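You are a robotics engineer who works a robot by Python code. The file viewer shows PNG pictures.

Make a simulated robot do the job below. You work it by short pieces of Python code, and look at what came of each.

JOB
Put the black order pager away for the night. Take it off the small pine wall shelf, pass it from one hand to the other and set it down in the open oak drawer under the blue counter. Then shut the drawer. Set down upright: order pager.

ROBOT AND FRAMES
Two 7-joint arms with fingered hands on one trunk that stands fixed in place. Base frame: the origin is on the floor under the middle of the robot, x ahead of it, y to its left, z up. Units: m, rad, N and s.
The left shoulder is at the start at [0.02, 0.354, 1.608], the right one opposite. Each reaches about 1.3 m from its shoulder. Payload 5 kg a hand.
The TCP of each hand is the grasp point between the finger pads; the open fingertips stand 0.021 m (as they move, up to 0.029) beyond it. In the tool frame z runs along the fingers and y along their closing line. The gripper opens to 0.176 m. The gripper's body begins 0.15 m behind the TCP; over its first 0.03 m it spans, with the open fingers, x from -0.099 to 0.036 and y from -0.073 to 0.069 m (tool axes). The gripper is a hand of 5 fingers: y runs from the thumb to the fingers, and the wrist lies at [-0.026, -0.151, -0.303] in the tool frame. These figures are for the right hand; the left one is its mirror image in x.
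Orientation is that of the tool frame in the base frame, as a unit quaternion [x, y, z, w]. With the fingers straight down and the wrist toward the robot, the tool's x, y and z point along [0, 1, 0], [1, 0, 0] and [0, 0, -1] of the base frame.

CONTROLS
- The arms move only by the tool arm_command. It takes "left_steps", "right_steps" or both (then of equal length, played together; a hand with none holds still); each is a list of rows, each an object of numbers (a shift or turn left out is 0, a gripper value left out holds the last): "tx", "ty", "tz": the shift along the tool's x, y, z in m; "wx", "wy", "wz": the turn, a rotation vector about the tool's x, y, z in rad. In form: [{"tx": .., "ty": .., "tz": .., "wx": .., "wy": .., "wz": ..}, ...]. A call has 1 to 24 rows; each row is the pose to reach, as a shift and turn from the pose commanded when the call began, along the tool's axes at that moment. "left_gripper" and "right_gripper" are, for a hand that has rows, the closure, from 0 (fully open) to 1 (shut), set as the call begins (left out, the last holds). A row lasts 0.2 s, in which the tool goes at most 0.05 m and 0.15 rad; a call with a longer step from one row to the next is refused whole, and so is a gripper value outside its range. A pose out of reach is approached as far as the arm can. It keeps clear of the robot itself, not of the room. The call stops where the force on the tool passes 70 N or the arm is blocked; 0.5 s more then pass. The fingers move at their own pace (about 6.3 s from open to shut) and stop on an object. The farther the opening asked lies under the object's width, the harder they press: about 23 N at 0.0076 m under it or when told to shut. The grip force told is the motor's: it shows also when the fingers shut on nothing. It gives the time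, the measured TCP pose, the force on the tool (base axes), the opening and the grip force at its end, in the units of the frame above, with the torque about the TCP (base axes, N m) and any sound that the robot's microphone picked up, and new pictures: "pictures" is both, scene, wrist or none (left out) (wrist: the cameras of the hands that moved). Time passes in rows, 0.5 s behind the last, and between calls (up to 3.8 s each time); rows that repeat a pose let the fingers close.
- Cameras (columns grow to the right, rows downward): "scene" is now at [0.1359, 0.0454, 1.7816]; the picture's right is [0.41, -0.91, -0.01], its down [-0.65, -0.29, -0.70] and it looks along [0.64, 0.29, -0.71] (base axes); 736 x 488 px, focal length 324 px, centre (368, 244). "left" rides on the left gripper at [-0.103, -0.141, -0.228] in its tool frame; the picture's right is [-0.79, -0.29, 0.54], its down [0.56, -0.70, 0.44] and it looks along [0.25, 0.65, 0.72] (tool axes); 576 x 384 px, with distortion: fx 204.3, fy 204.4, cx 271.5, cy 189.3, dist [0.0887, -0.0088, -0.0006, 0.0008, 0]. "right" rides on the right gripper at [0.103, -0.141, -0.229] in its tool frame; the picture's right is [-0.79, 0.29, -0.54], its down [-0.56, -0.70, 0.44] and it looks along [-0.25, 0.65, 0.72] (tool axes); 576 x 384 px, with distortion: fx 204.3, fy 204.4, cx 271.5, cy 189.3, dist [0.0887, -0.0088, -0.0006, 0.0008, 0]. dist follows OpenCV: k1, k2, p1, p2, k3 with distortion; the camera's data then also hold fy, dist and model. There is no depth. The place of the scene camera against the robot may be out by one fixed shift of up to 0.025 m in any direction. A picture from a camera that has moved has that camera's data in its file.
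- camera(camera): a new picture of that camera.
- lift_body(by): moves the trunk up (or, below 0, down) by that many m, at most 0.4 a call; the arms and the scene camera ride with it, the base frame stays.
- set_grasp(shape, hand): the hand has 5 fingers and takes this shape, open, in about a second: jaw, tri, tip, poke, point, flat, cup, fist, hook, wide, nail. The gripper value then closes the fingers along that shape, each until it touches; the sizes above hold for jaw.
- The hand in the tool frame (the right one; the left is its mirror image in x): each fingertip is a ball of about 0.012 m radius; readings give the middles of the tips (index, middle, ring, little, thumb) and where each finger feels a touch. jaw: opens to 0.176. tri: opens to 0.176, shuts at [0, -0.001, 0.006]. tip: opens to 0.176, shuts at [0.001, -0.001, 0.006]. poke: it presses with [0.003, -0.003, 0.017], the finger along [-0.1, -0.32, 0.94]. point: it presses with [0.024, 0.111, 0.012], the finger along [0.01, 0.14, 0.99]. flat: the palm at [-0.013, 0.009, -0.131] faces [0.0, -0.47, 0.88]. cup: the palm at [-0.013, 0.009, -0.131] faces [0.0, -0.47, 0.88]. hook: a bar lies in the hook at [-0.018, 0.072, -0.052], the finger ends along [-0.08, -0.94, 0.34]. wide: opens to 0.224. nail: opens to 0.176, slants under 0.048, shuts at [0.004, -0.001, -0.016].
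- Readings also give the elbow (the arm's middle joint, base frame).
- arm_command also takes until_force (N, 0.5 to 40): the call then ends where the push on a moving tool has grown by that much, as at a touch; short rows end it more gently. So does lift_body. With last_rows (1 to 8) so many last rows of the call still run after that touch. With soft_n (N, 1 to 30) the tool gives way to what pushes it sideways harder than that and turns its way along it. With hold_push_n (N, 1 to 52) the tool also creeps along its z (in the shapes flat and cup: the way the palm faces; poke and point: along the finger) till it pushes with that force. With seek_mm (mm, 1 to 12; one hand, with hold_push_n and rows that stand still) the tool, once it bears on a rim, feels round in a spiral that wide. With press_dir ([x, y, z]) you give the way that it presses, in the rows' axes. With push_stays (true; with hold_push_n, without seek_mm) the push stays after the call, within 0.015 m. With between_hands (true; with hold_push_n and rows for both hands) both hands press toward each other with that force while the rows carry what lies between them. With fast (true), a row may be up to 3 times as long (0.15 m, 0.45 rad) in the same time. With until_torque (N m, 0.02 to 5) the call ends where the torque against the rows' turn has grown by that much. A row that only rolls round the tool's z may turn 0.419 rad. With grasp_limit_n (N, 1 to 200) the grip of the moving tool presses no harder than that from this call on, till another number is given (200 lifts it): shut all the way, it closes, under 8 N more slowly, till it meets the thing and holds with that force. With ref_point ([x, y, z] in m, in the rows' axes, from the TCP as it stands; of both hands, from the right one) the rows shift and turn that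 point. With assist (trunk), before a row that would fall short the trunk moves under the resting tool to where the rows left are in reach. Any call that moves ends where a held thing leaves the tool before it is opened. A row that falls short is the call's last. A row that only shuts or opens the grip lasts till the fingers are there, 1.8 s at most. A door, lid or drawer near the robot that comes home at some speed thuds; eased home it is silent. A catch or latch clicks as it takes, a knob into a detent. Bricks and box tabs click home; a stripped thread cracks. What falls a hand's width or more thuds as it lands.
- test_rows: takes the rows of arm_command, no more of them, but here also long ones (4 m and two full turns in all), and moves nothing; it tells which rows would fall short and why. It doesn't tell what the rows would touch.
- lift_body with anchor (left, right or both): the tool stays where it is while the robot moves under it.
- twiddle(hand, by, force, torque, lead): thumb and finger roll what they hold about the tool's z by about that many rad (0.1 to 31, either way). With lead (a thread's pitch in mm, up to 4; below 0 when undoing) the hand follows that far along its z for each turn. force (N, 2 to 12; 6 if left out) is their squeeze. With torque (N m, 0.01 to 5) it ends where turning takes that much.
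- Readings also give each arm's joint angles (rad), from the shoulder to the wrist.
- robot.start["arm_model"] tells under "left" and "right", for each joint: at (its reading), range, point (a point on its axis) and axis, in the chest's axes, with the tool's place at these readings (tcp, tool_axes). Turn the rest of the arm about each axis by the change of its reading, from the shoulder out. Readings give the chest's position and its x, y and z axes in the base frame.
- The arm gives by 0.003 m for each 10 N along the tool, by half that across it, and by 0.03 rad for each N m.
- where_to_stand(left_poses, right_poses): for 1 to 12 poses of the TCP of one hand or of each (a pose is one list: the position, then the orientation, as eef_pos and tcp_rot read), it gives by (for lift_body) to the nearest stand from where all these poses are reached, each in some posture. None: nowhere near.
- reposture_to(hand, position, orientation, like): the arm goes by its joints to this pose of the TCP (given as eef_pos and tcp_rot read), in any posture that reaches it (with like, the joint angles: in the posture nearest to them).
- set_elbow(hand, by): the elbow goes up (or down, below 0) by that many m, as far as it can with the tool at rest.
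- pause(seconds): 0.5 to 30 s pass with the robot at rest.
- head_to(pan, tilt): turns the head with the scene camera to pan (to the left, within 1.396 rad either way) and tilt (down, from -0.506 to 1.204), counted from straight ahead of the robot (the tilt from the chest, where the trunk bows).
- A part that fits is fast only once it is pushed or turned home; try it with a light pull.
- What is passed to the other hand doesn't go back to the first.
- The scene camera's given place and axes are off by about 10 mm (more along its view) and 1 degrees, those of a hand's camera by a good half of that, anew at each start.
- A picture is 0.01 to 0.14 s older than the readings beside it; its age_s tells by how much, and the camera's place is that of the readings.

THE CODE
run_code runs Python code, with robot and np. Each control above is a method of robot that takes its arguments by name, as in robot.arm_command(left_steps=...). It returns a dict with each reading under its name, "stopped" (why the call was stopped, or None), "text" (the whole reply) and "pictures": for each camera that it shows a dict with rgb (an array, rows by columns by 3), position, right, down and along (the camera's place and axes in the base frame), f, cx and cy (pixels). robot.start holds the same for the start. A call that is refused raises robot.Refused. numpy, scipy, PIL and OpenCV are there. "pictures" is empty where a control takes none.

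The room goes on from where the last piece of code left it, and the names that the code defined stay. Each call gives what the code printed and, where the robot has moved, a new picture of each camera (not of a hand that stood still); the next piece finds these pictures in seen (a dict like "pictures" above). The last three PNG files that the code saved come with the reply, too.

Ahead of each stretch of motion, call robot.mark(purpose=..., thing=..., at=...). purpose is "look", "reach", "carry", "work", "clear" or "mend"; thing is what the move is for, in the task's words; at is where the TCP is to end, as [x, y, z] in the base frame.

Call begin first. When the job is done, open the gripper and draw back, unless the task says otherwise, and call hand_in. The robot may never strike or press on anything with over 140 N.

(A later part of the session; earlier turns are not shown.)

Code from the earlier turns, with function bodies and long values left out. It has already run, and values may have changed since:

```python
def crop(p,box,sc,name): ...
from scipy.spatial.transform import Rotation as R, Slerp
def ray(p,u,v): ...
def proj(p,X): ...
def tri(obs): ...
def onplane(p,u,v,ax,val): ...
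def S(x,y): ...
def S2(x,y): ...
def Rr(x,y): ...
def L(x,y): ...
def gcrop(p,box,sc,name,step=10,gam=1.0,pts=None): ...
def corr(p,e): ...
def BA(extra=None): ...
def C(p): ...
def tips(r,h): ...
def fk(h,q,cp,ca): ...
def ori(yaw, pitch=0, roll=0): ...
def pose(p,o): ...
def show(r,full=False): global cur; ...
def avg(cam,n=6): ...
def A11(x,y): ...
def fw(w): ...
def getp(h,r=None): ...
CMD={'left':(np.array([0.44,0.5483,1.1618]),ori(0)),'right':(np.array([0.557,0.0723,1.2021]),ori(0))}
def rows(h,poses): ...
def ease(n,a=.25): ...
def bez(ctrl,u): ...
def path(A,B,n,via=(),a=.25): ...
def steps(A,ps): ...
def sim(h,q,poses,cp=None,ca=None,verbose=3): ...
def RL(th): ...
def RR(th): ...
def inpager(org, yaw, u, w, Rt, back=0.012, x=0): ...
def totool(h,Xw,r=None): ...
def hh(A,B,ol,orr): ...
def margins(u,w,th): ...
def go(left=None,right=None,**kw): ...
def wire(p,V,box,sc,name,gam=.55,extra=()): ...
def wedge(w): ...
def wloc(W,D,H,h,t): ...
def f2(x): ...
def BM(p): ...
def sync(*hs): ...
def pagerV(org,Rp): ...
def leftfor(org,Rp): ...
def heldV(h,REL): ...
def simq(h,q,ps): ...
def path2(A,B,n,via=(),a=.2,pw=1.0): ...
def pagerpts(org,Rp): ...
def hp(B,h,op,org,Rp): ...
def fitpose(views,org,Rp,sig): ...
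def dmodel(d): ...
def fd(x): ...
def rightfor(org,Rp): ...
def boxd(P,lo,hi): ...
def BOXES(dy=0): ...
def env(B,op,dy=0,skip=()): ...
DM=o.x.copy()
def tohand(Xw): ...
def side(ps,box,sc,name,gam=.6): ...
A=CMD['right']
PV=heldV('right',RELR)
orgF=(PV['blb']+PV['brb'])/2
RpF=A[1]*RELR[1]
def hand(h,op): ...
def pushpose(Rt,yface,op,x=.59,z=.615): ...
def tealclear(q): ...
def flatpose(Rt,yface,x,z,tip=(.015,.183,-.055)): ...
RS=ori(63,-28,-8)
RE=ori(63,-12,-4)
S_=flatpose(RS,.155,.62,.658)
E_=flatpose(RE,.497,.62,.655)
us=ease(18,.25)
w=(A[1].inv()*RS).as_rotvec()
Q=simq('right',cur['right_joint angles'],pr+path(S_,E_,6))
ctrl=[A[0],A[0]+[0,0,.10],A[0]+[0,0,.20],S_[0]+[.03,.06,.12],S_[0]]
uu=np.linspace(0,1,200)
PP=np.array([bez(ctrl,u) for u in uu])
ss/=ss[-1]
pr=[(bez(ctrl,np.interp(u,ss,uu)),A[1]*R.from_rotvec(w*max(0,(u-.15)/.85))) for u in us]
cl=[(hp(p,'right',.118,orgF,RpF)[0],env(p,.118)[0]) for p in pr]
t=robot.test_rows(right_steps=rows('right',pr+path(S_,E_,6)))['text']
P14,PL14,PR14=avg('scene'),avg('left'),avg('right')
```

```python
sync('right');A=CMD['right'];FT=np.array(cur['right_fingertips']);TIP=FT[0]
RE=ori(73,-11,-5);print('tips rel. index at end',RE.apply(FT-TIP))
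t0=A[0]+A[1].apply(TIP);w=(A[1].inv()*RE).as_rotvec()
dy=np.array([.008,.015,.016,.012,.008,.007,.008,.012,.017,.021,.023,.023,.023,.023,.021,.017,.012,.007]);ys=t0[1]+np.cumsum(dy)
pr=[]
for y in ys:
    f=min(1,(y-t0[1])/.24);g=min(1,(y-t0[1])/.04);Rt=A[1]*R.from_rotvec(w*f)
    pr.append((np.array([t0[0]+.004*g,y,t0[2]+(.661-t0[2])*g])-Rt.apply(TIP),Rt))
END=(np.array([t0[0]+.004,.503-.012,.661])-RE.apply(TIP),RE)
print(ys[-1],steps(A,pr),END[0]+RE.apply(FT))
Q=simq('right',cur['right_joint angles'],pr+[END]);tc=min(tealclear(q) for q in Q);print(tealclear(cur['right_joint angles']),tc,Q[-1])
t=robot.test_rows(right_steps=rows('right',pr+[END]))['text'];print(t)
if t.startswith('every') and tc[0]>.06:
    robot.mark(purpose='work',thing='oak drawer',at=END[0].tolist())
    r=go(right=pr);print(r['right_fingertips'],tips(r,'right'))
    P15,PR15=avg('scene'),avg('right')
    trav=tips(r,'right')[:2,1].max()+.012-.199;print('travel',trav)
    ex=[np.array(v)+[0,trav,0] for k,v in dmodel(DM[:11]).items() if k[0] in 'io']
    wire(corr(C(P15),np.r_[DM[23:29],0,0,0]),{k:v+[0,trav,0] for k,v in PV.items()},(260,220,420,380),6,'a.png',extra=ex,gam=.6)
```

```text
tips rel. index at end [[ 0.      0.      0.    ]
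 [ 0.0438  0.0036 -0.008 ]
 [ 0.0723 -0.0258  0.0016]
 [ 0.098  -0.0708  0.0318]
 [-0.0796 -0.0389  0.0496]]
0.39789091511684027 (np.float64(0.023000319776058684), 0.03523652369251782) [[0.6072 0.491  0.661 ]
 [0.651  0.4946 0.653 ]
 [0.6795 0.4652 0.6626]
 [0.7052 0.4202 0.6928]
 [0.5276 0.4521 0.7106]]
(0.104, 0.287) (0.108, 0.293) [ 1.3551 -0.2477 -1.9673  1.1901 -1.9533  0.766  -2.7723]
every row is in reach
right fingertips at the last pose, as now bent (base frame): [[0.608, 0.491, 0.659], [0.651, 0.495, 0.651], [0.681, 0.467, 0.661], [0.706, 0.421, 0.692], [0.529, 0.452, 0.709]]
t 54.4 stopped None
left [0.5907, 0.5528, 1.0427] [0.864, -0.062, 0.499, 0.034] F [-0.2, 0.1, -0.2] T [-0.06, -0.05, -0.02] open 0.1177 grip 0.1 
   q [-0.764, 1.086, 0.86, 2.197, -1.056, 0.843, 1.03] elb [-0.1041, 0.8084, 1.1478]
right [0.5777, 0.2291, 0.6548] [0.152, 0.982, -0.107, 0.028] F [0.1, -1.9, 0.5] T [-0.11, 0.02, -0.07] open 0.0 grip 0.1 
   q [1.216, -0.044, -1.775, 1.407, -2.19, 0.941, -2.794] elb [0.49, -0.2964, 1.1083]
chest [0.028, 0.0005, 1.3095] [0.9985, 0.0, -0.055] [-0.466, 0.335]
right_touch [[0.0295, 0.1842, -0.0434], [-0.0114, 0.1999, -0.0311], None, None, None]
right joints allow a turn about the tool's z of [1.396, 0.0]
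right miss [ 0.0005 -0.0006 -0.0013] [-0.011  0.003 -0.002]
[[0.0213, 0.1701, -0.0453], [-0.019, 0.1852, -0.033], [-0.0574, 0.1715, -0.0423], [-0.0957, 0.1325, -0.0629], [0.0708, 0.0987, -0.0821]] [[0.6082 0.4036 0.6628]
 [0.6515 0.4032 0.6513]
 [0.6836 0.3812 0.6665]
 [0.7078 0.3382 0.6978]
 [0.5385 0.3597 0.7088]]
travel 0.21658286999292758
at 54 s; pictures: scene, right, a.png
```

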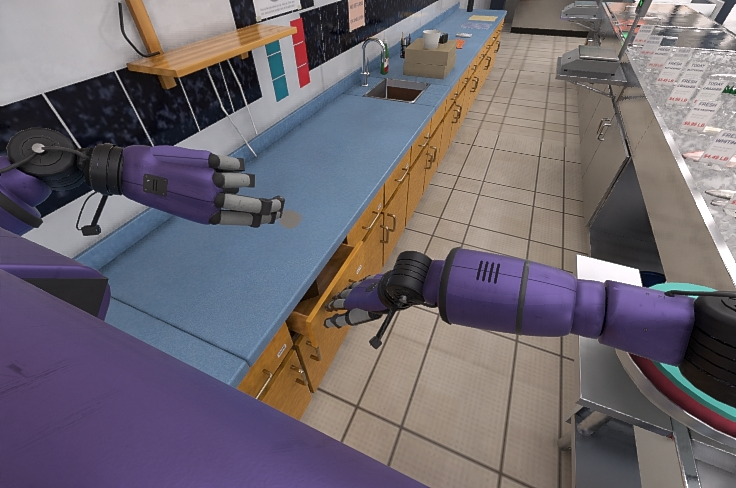

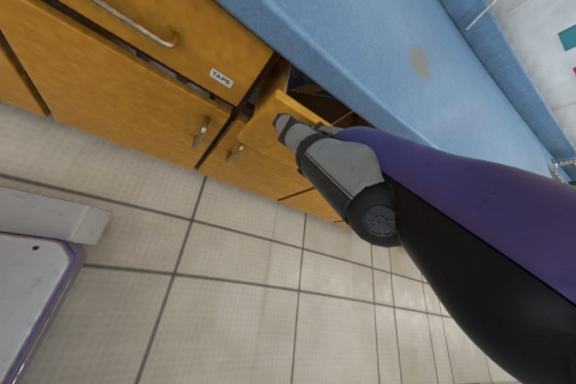

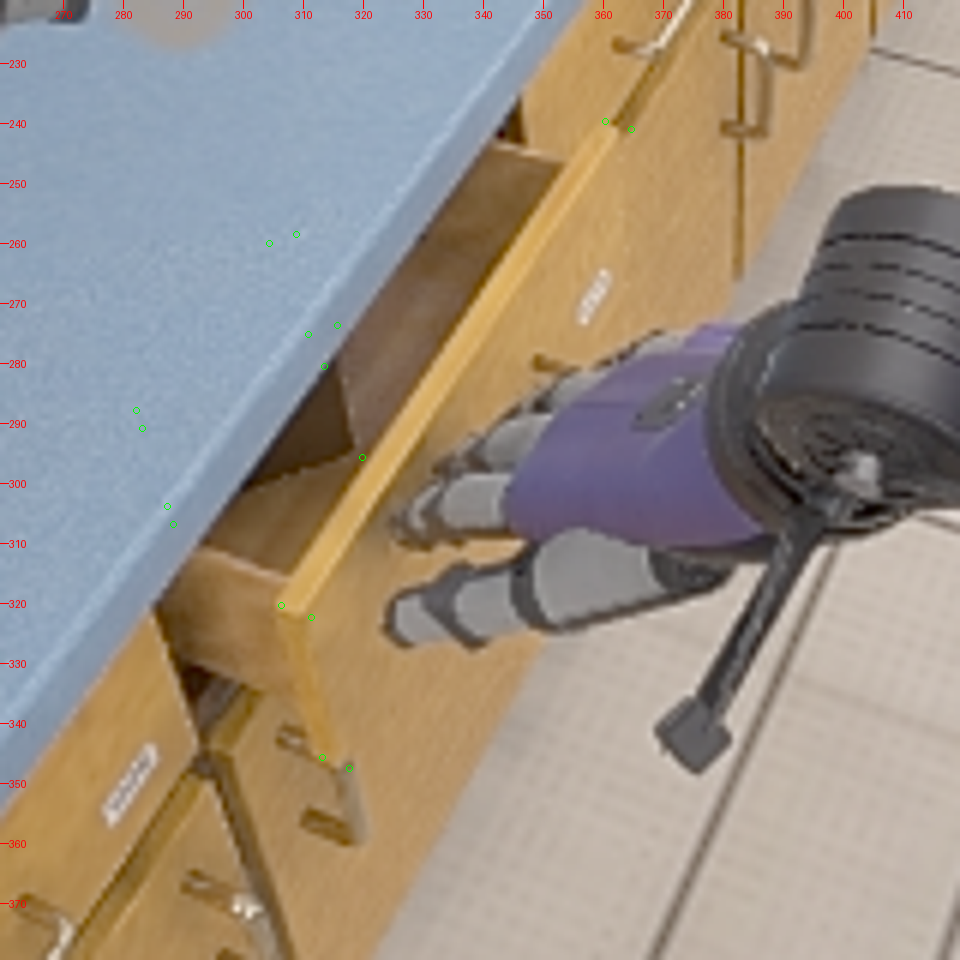

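```python
sync('right');A=CMD['right']
pr=[(A[0]+[0,d,0],A[1]) for d in np.linspace(.005,.088,18)]
robot.mark(purpose='work',thing='oak drawer',at=(A[0]+[0,.08,0]).tolist())
r=go(right=pr,until_force=10);print(r['text'].split('head pan')[1]);print(tips(r,'right'))
P16,PR16=avg('scene'),avg('right')
trav=tips(r,'right')[:2,1].max()+.012-.199;print('travel',trav)
gcrop(P16,(250,220,410,380),6,'a.png',gam=.7)
gcrop(PR16,(190,50,390,210),5,'b.png',gam=.7)
```

```text
t 58.6 stopped stopped in row 18 (right hand): the force on the tool changed by as much as was asked; the commanded pose now lies on the row's line, as far along as the tool got
left [0.5906, 0.5535, 1.0428] [0.864, -0.063, 0.499, 0.033] F [0.3, 0.1, 0.5] T [-0.03, 0.01, -0.06] open 0.1177 grip 0.1 
   q [-0.763, 1.086, 0.864, 2.196, -1.054, 0.846, 1.031] elb [-0.1055, 0.8097, 1.1477]
right [0.5779, 0.3074, 0.6569] [0.159, 0.982, -0.102, 0.028] F [-1.9, -8.1, 0.8] T [0.06, -0.09, -0.25] open 0.168 grip 0.0 
   q [1.166, -0.194, -1.717, 1.222, -2.201, 0.962, -2.845] elb [0.4629, -0.223, 1.0928]
chest [0.028, 0.0008, 1.3065] [0.9985, 0.0, -0.0553] [-0.465, 0.336]
right_touch [None, [-0.0107, 0.1985, -0.0302], None, None, None]
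right joints allow a turn about the tool's z of [0.873, 0.0]
heard thud
stopped in row 18 (right hand) the force on the tool changed by as much as was asked; the commanded pose now lies on the row's line, as far along as the tool got
right miss [ 0.0002 -0.0097  0.0021] [ 0.01  -0.003 -0.013]
, tilt: [0.422, 0.75]
heard: thud
stopped in row 18 (right hand): the force on the tool changed by as much as was asked; the commanded pose now lies on the row's line, as far along as the tool got
[[0.6106 0.4775 0.6653]
 [0.6538 0.479  0.6549]
 [0.6858 0.4579 0.6705]
 [0.7093 0.4143 0.7014]
 [0.5403 0.4379 0.7121]]
travel 0.29203602393302125
at 59 s; pictures: scene, right, a.png, b.png
```

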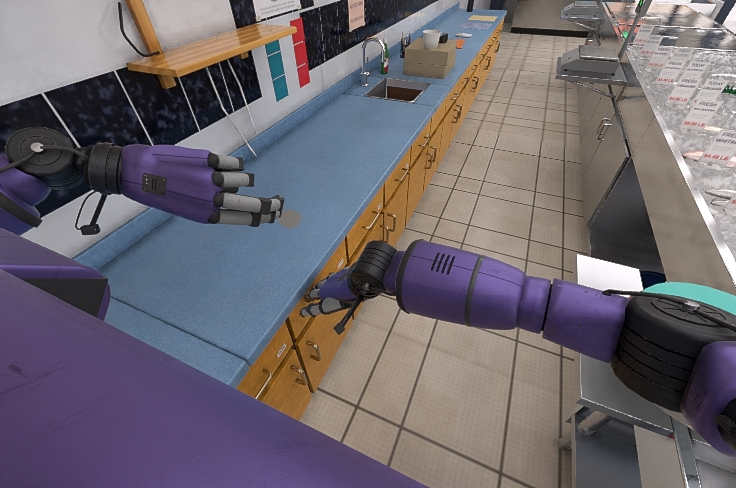

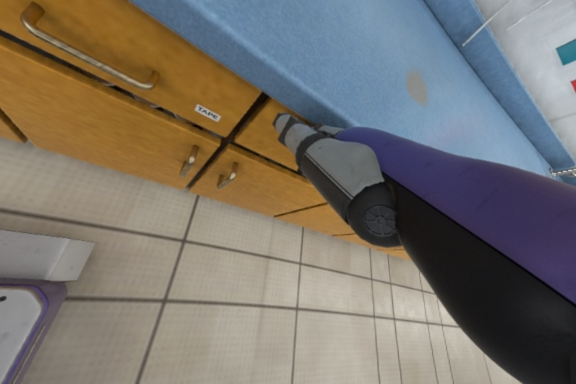

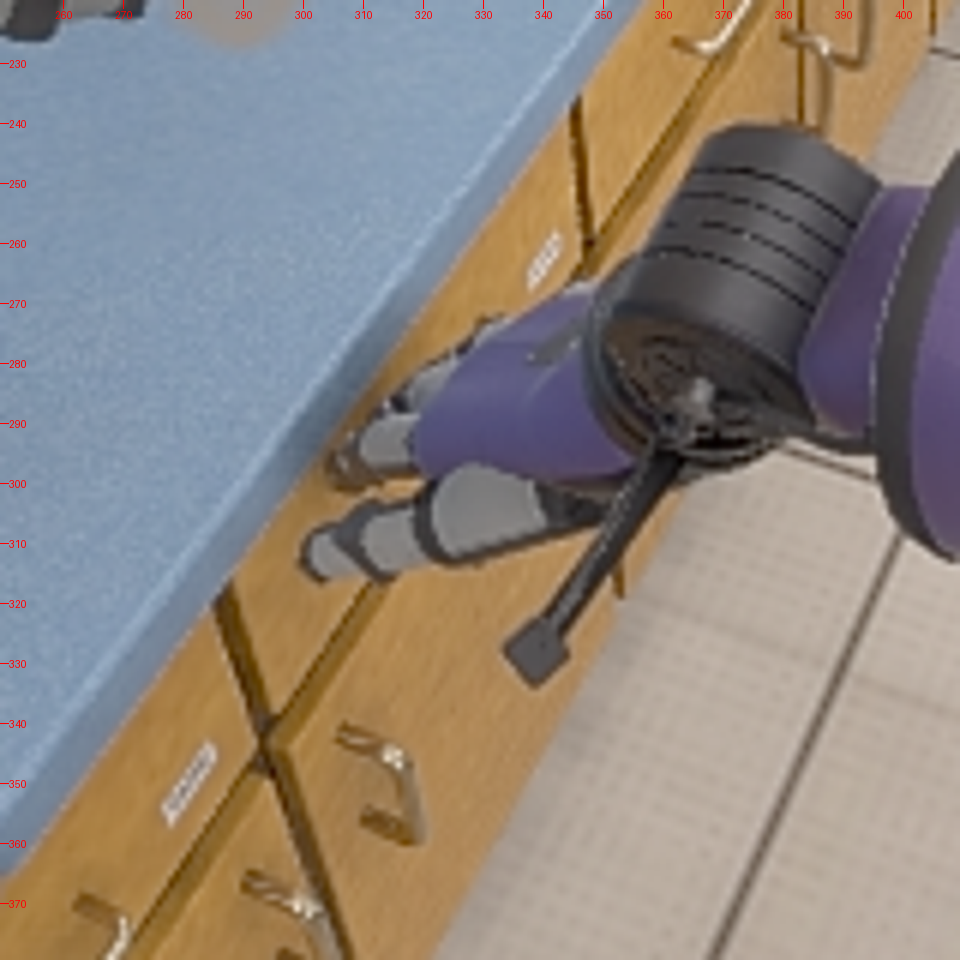

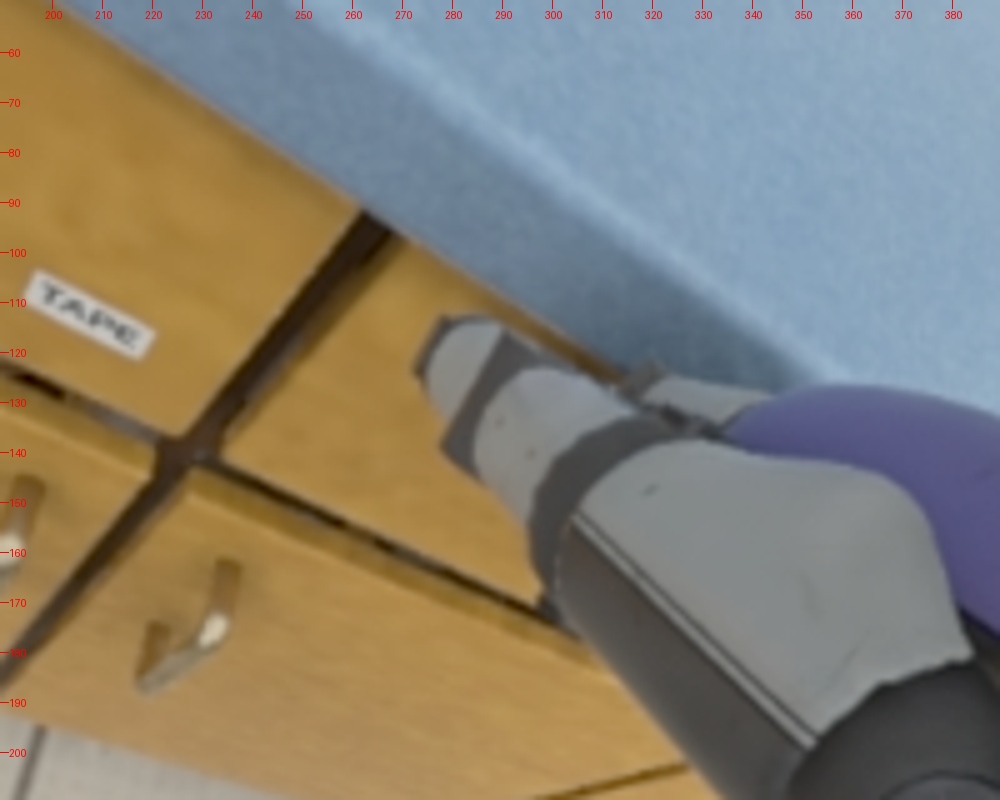

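```python
sync('right');A=CMD['right']
B=(A[0]+[-.02,-.19,.16],A[1])
pr=path(A,B,10,via=[A[0]+[0,-.11,0]])
Q=simq('right',cur['right_joint angles'],pr);tc=min(tealclear(q) for q in Q);print(tc,steps(A,pr))
t=robot.test_rows(right_steps=rows('right',pr))['text'];print(t)
if t.startswith('every') and tc[0]>.06:
    robot.mark(purpose='clear',thing='oak drawer',at=B[0].tolist())
    r=go(right=pr,right_gripper=0.0)
    P17,PR17=avg('scene'),avg('right')
    gcrop(P17,(240,190,430,400),5,'a.png',gam=.7)
    gcrop(PR17,(150,0,480,170),4,'b.png',gam=.7,step=20)
```

```text
(0.107, 0.288) (np.float64(0.041703164686562745), 5.721958498152796e-17)
every row is in reach
right fingertips at the last pose, as now bent (base frame): [[0.592, 0.291, 0.824], [0.634, 0.293, 0.813], [0.666, 0.272, 0.829], [0.691, 0.228, 0.861], [0.521, 0.25, 0.871]]
t 61.1 stopped None
left [0.5887, 0.5534, 1.0411] [0.864, -0.063, 0.499, 0.033] F [-0.2, -0.2, -0.4] T [0.02, 0.02, 0.01] open 0.1177 grip 0.0 
   q [-0.763, 1.086, 0.866, 2.197, -1.054, 0.846, 1.033] elb [-0.1016, 0.8092, 1.1433]
right [0.561, 0.119, 0.8157] [0.151, 0.983, -0.1, 0.029] F [-0.2, 0.4, -0.3] T [-0.06, 0.06, 0.02] open 0.168 grip 0.0 
   q [1.356, 0.222, -1.627, 1.843, -2.112, 1.141, -2.74] elb [0.5096, -0.4295, 1.1767]
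chest [0.0289, -0.0002, 1.3066] [0.9984, 0.0, -0.0559] [-0.465, 0.336]
right joints allow a turn about the tool's z of [2.269, -0.175]
right miss [ 0.0031  0.0016 -0.0012] [ 0.003 -0.001  0.016]
at 61 s; pictures: scene, right, a.png, b.png
```

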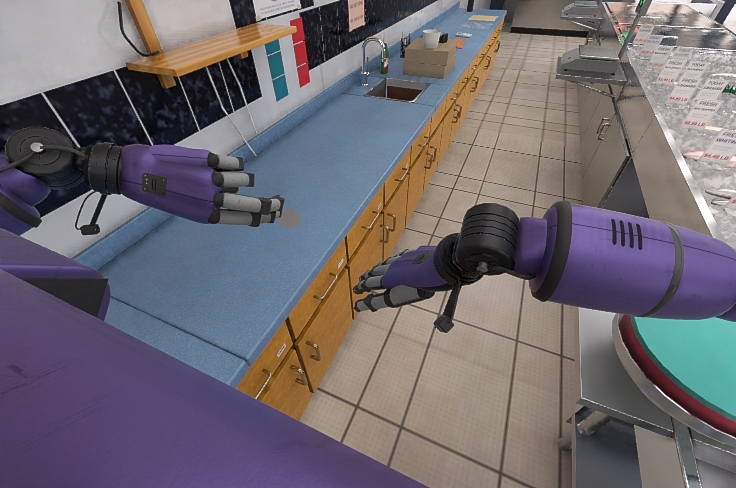

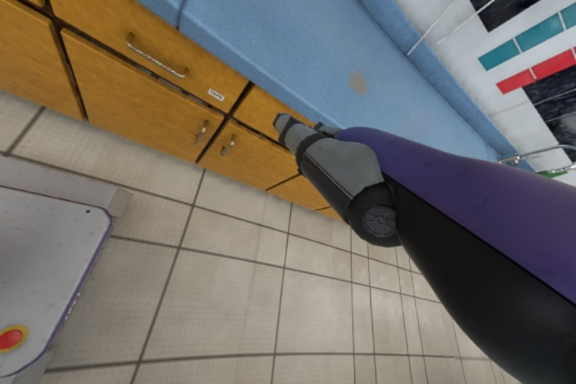

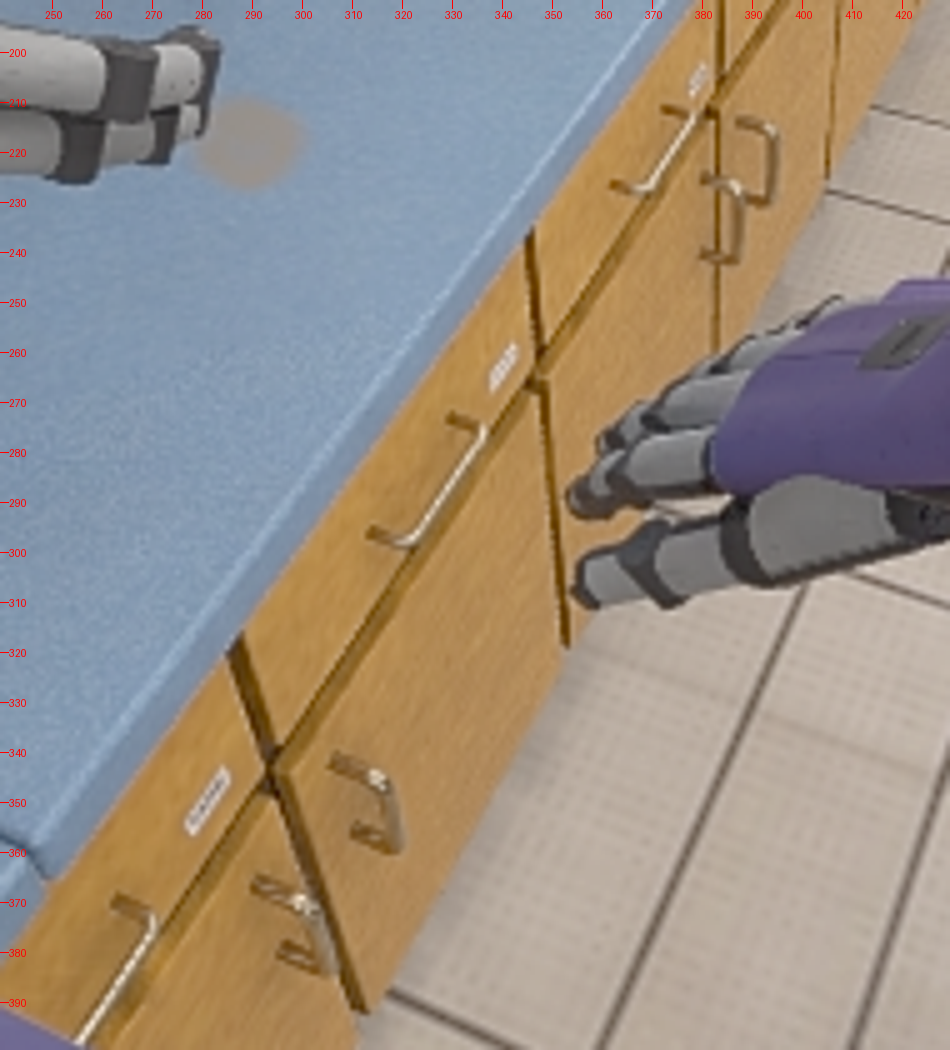

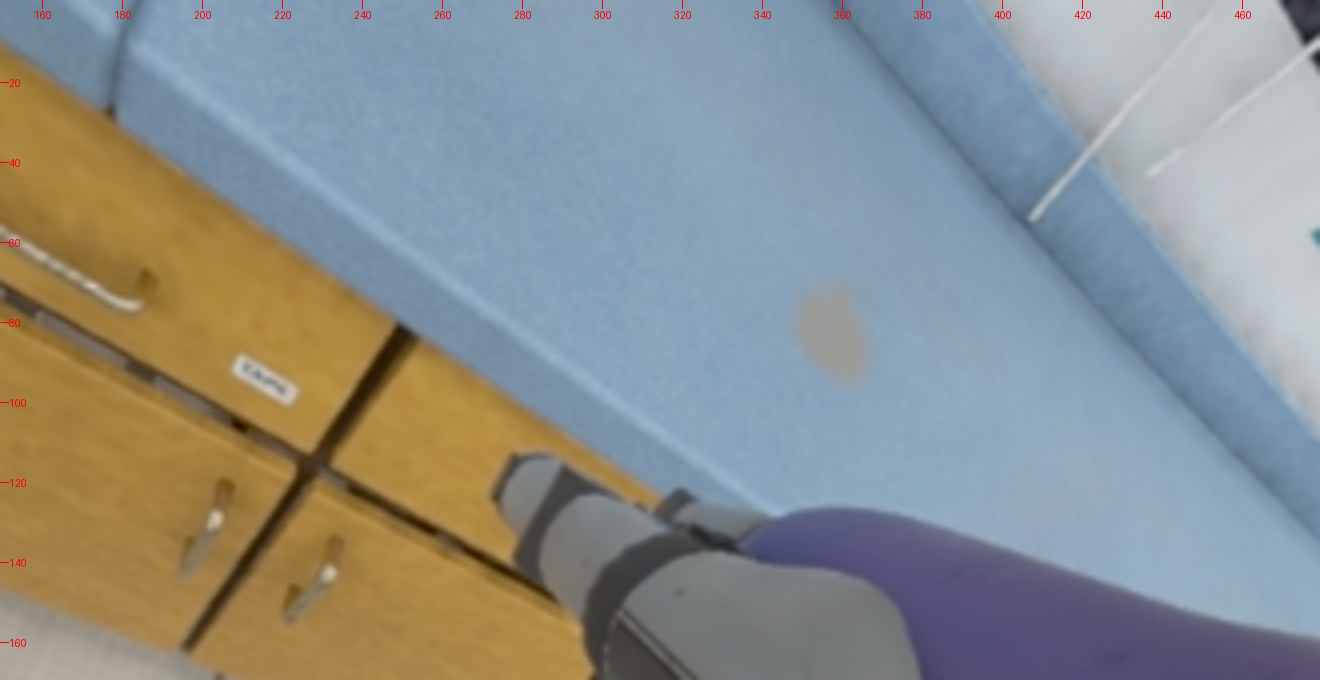

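Request:
hand_in()

```text
Handed in.
```

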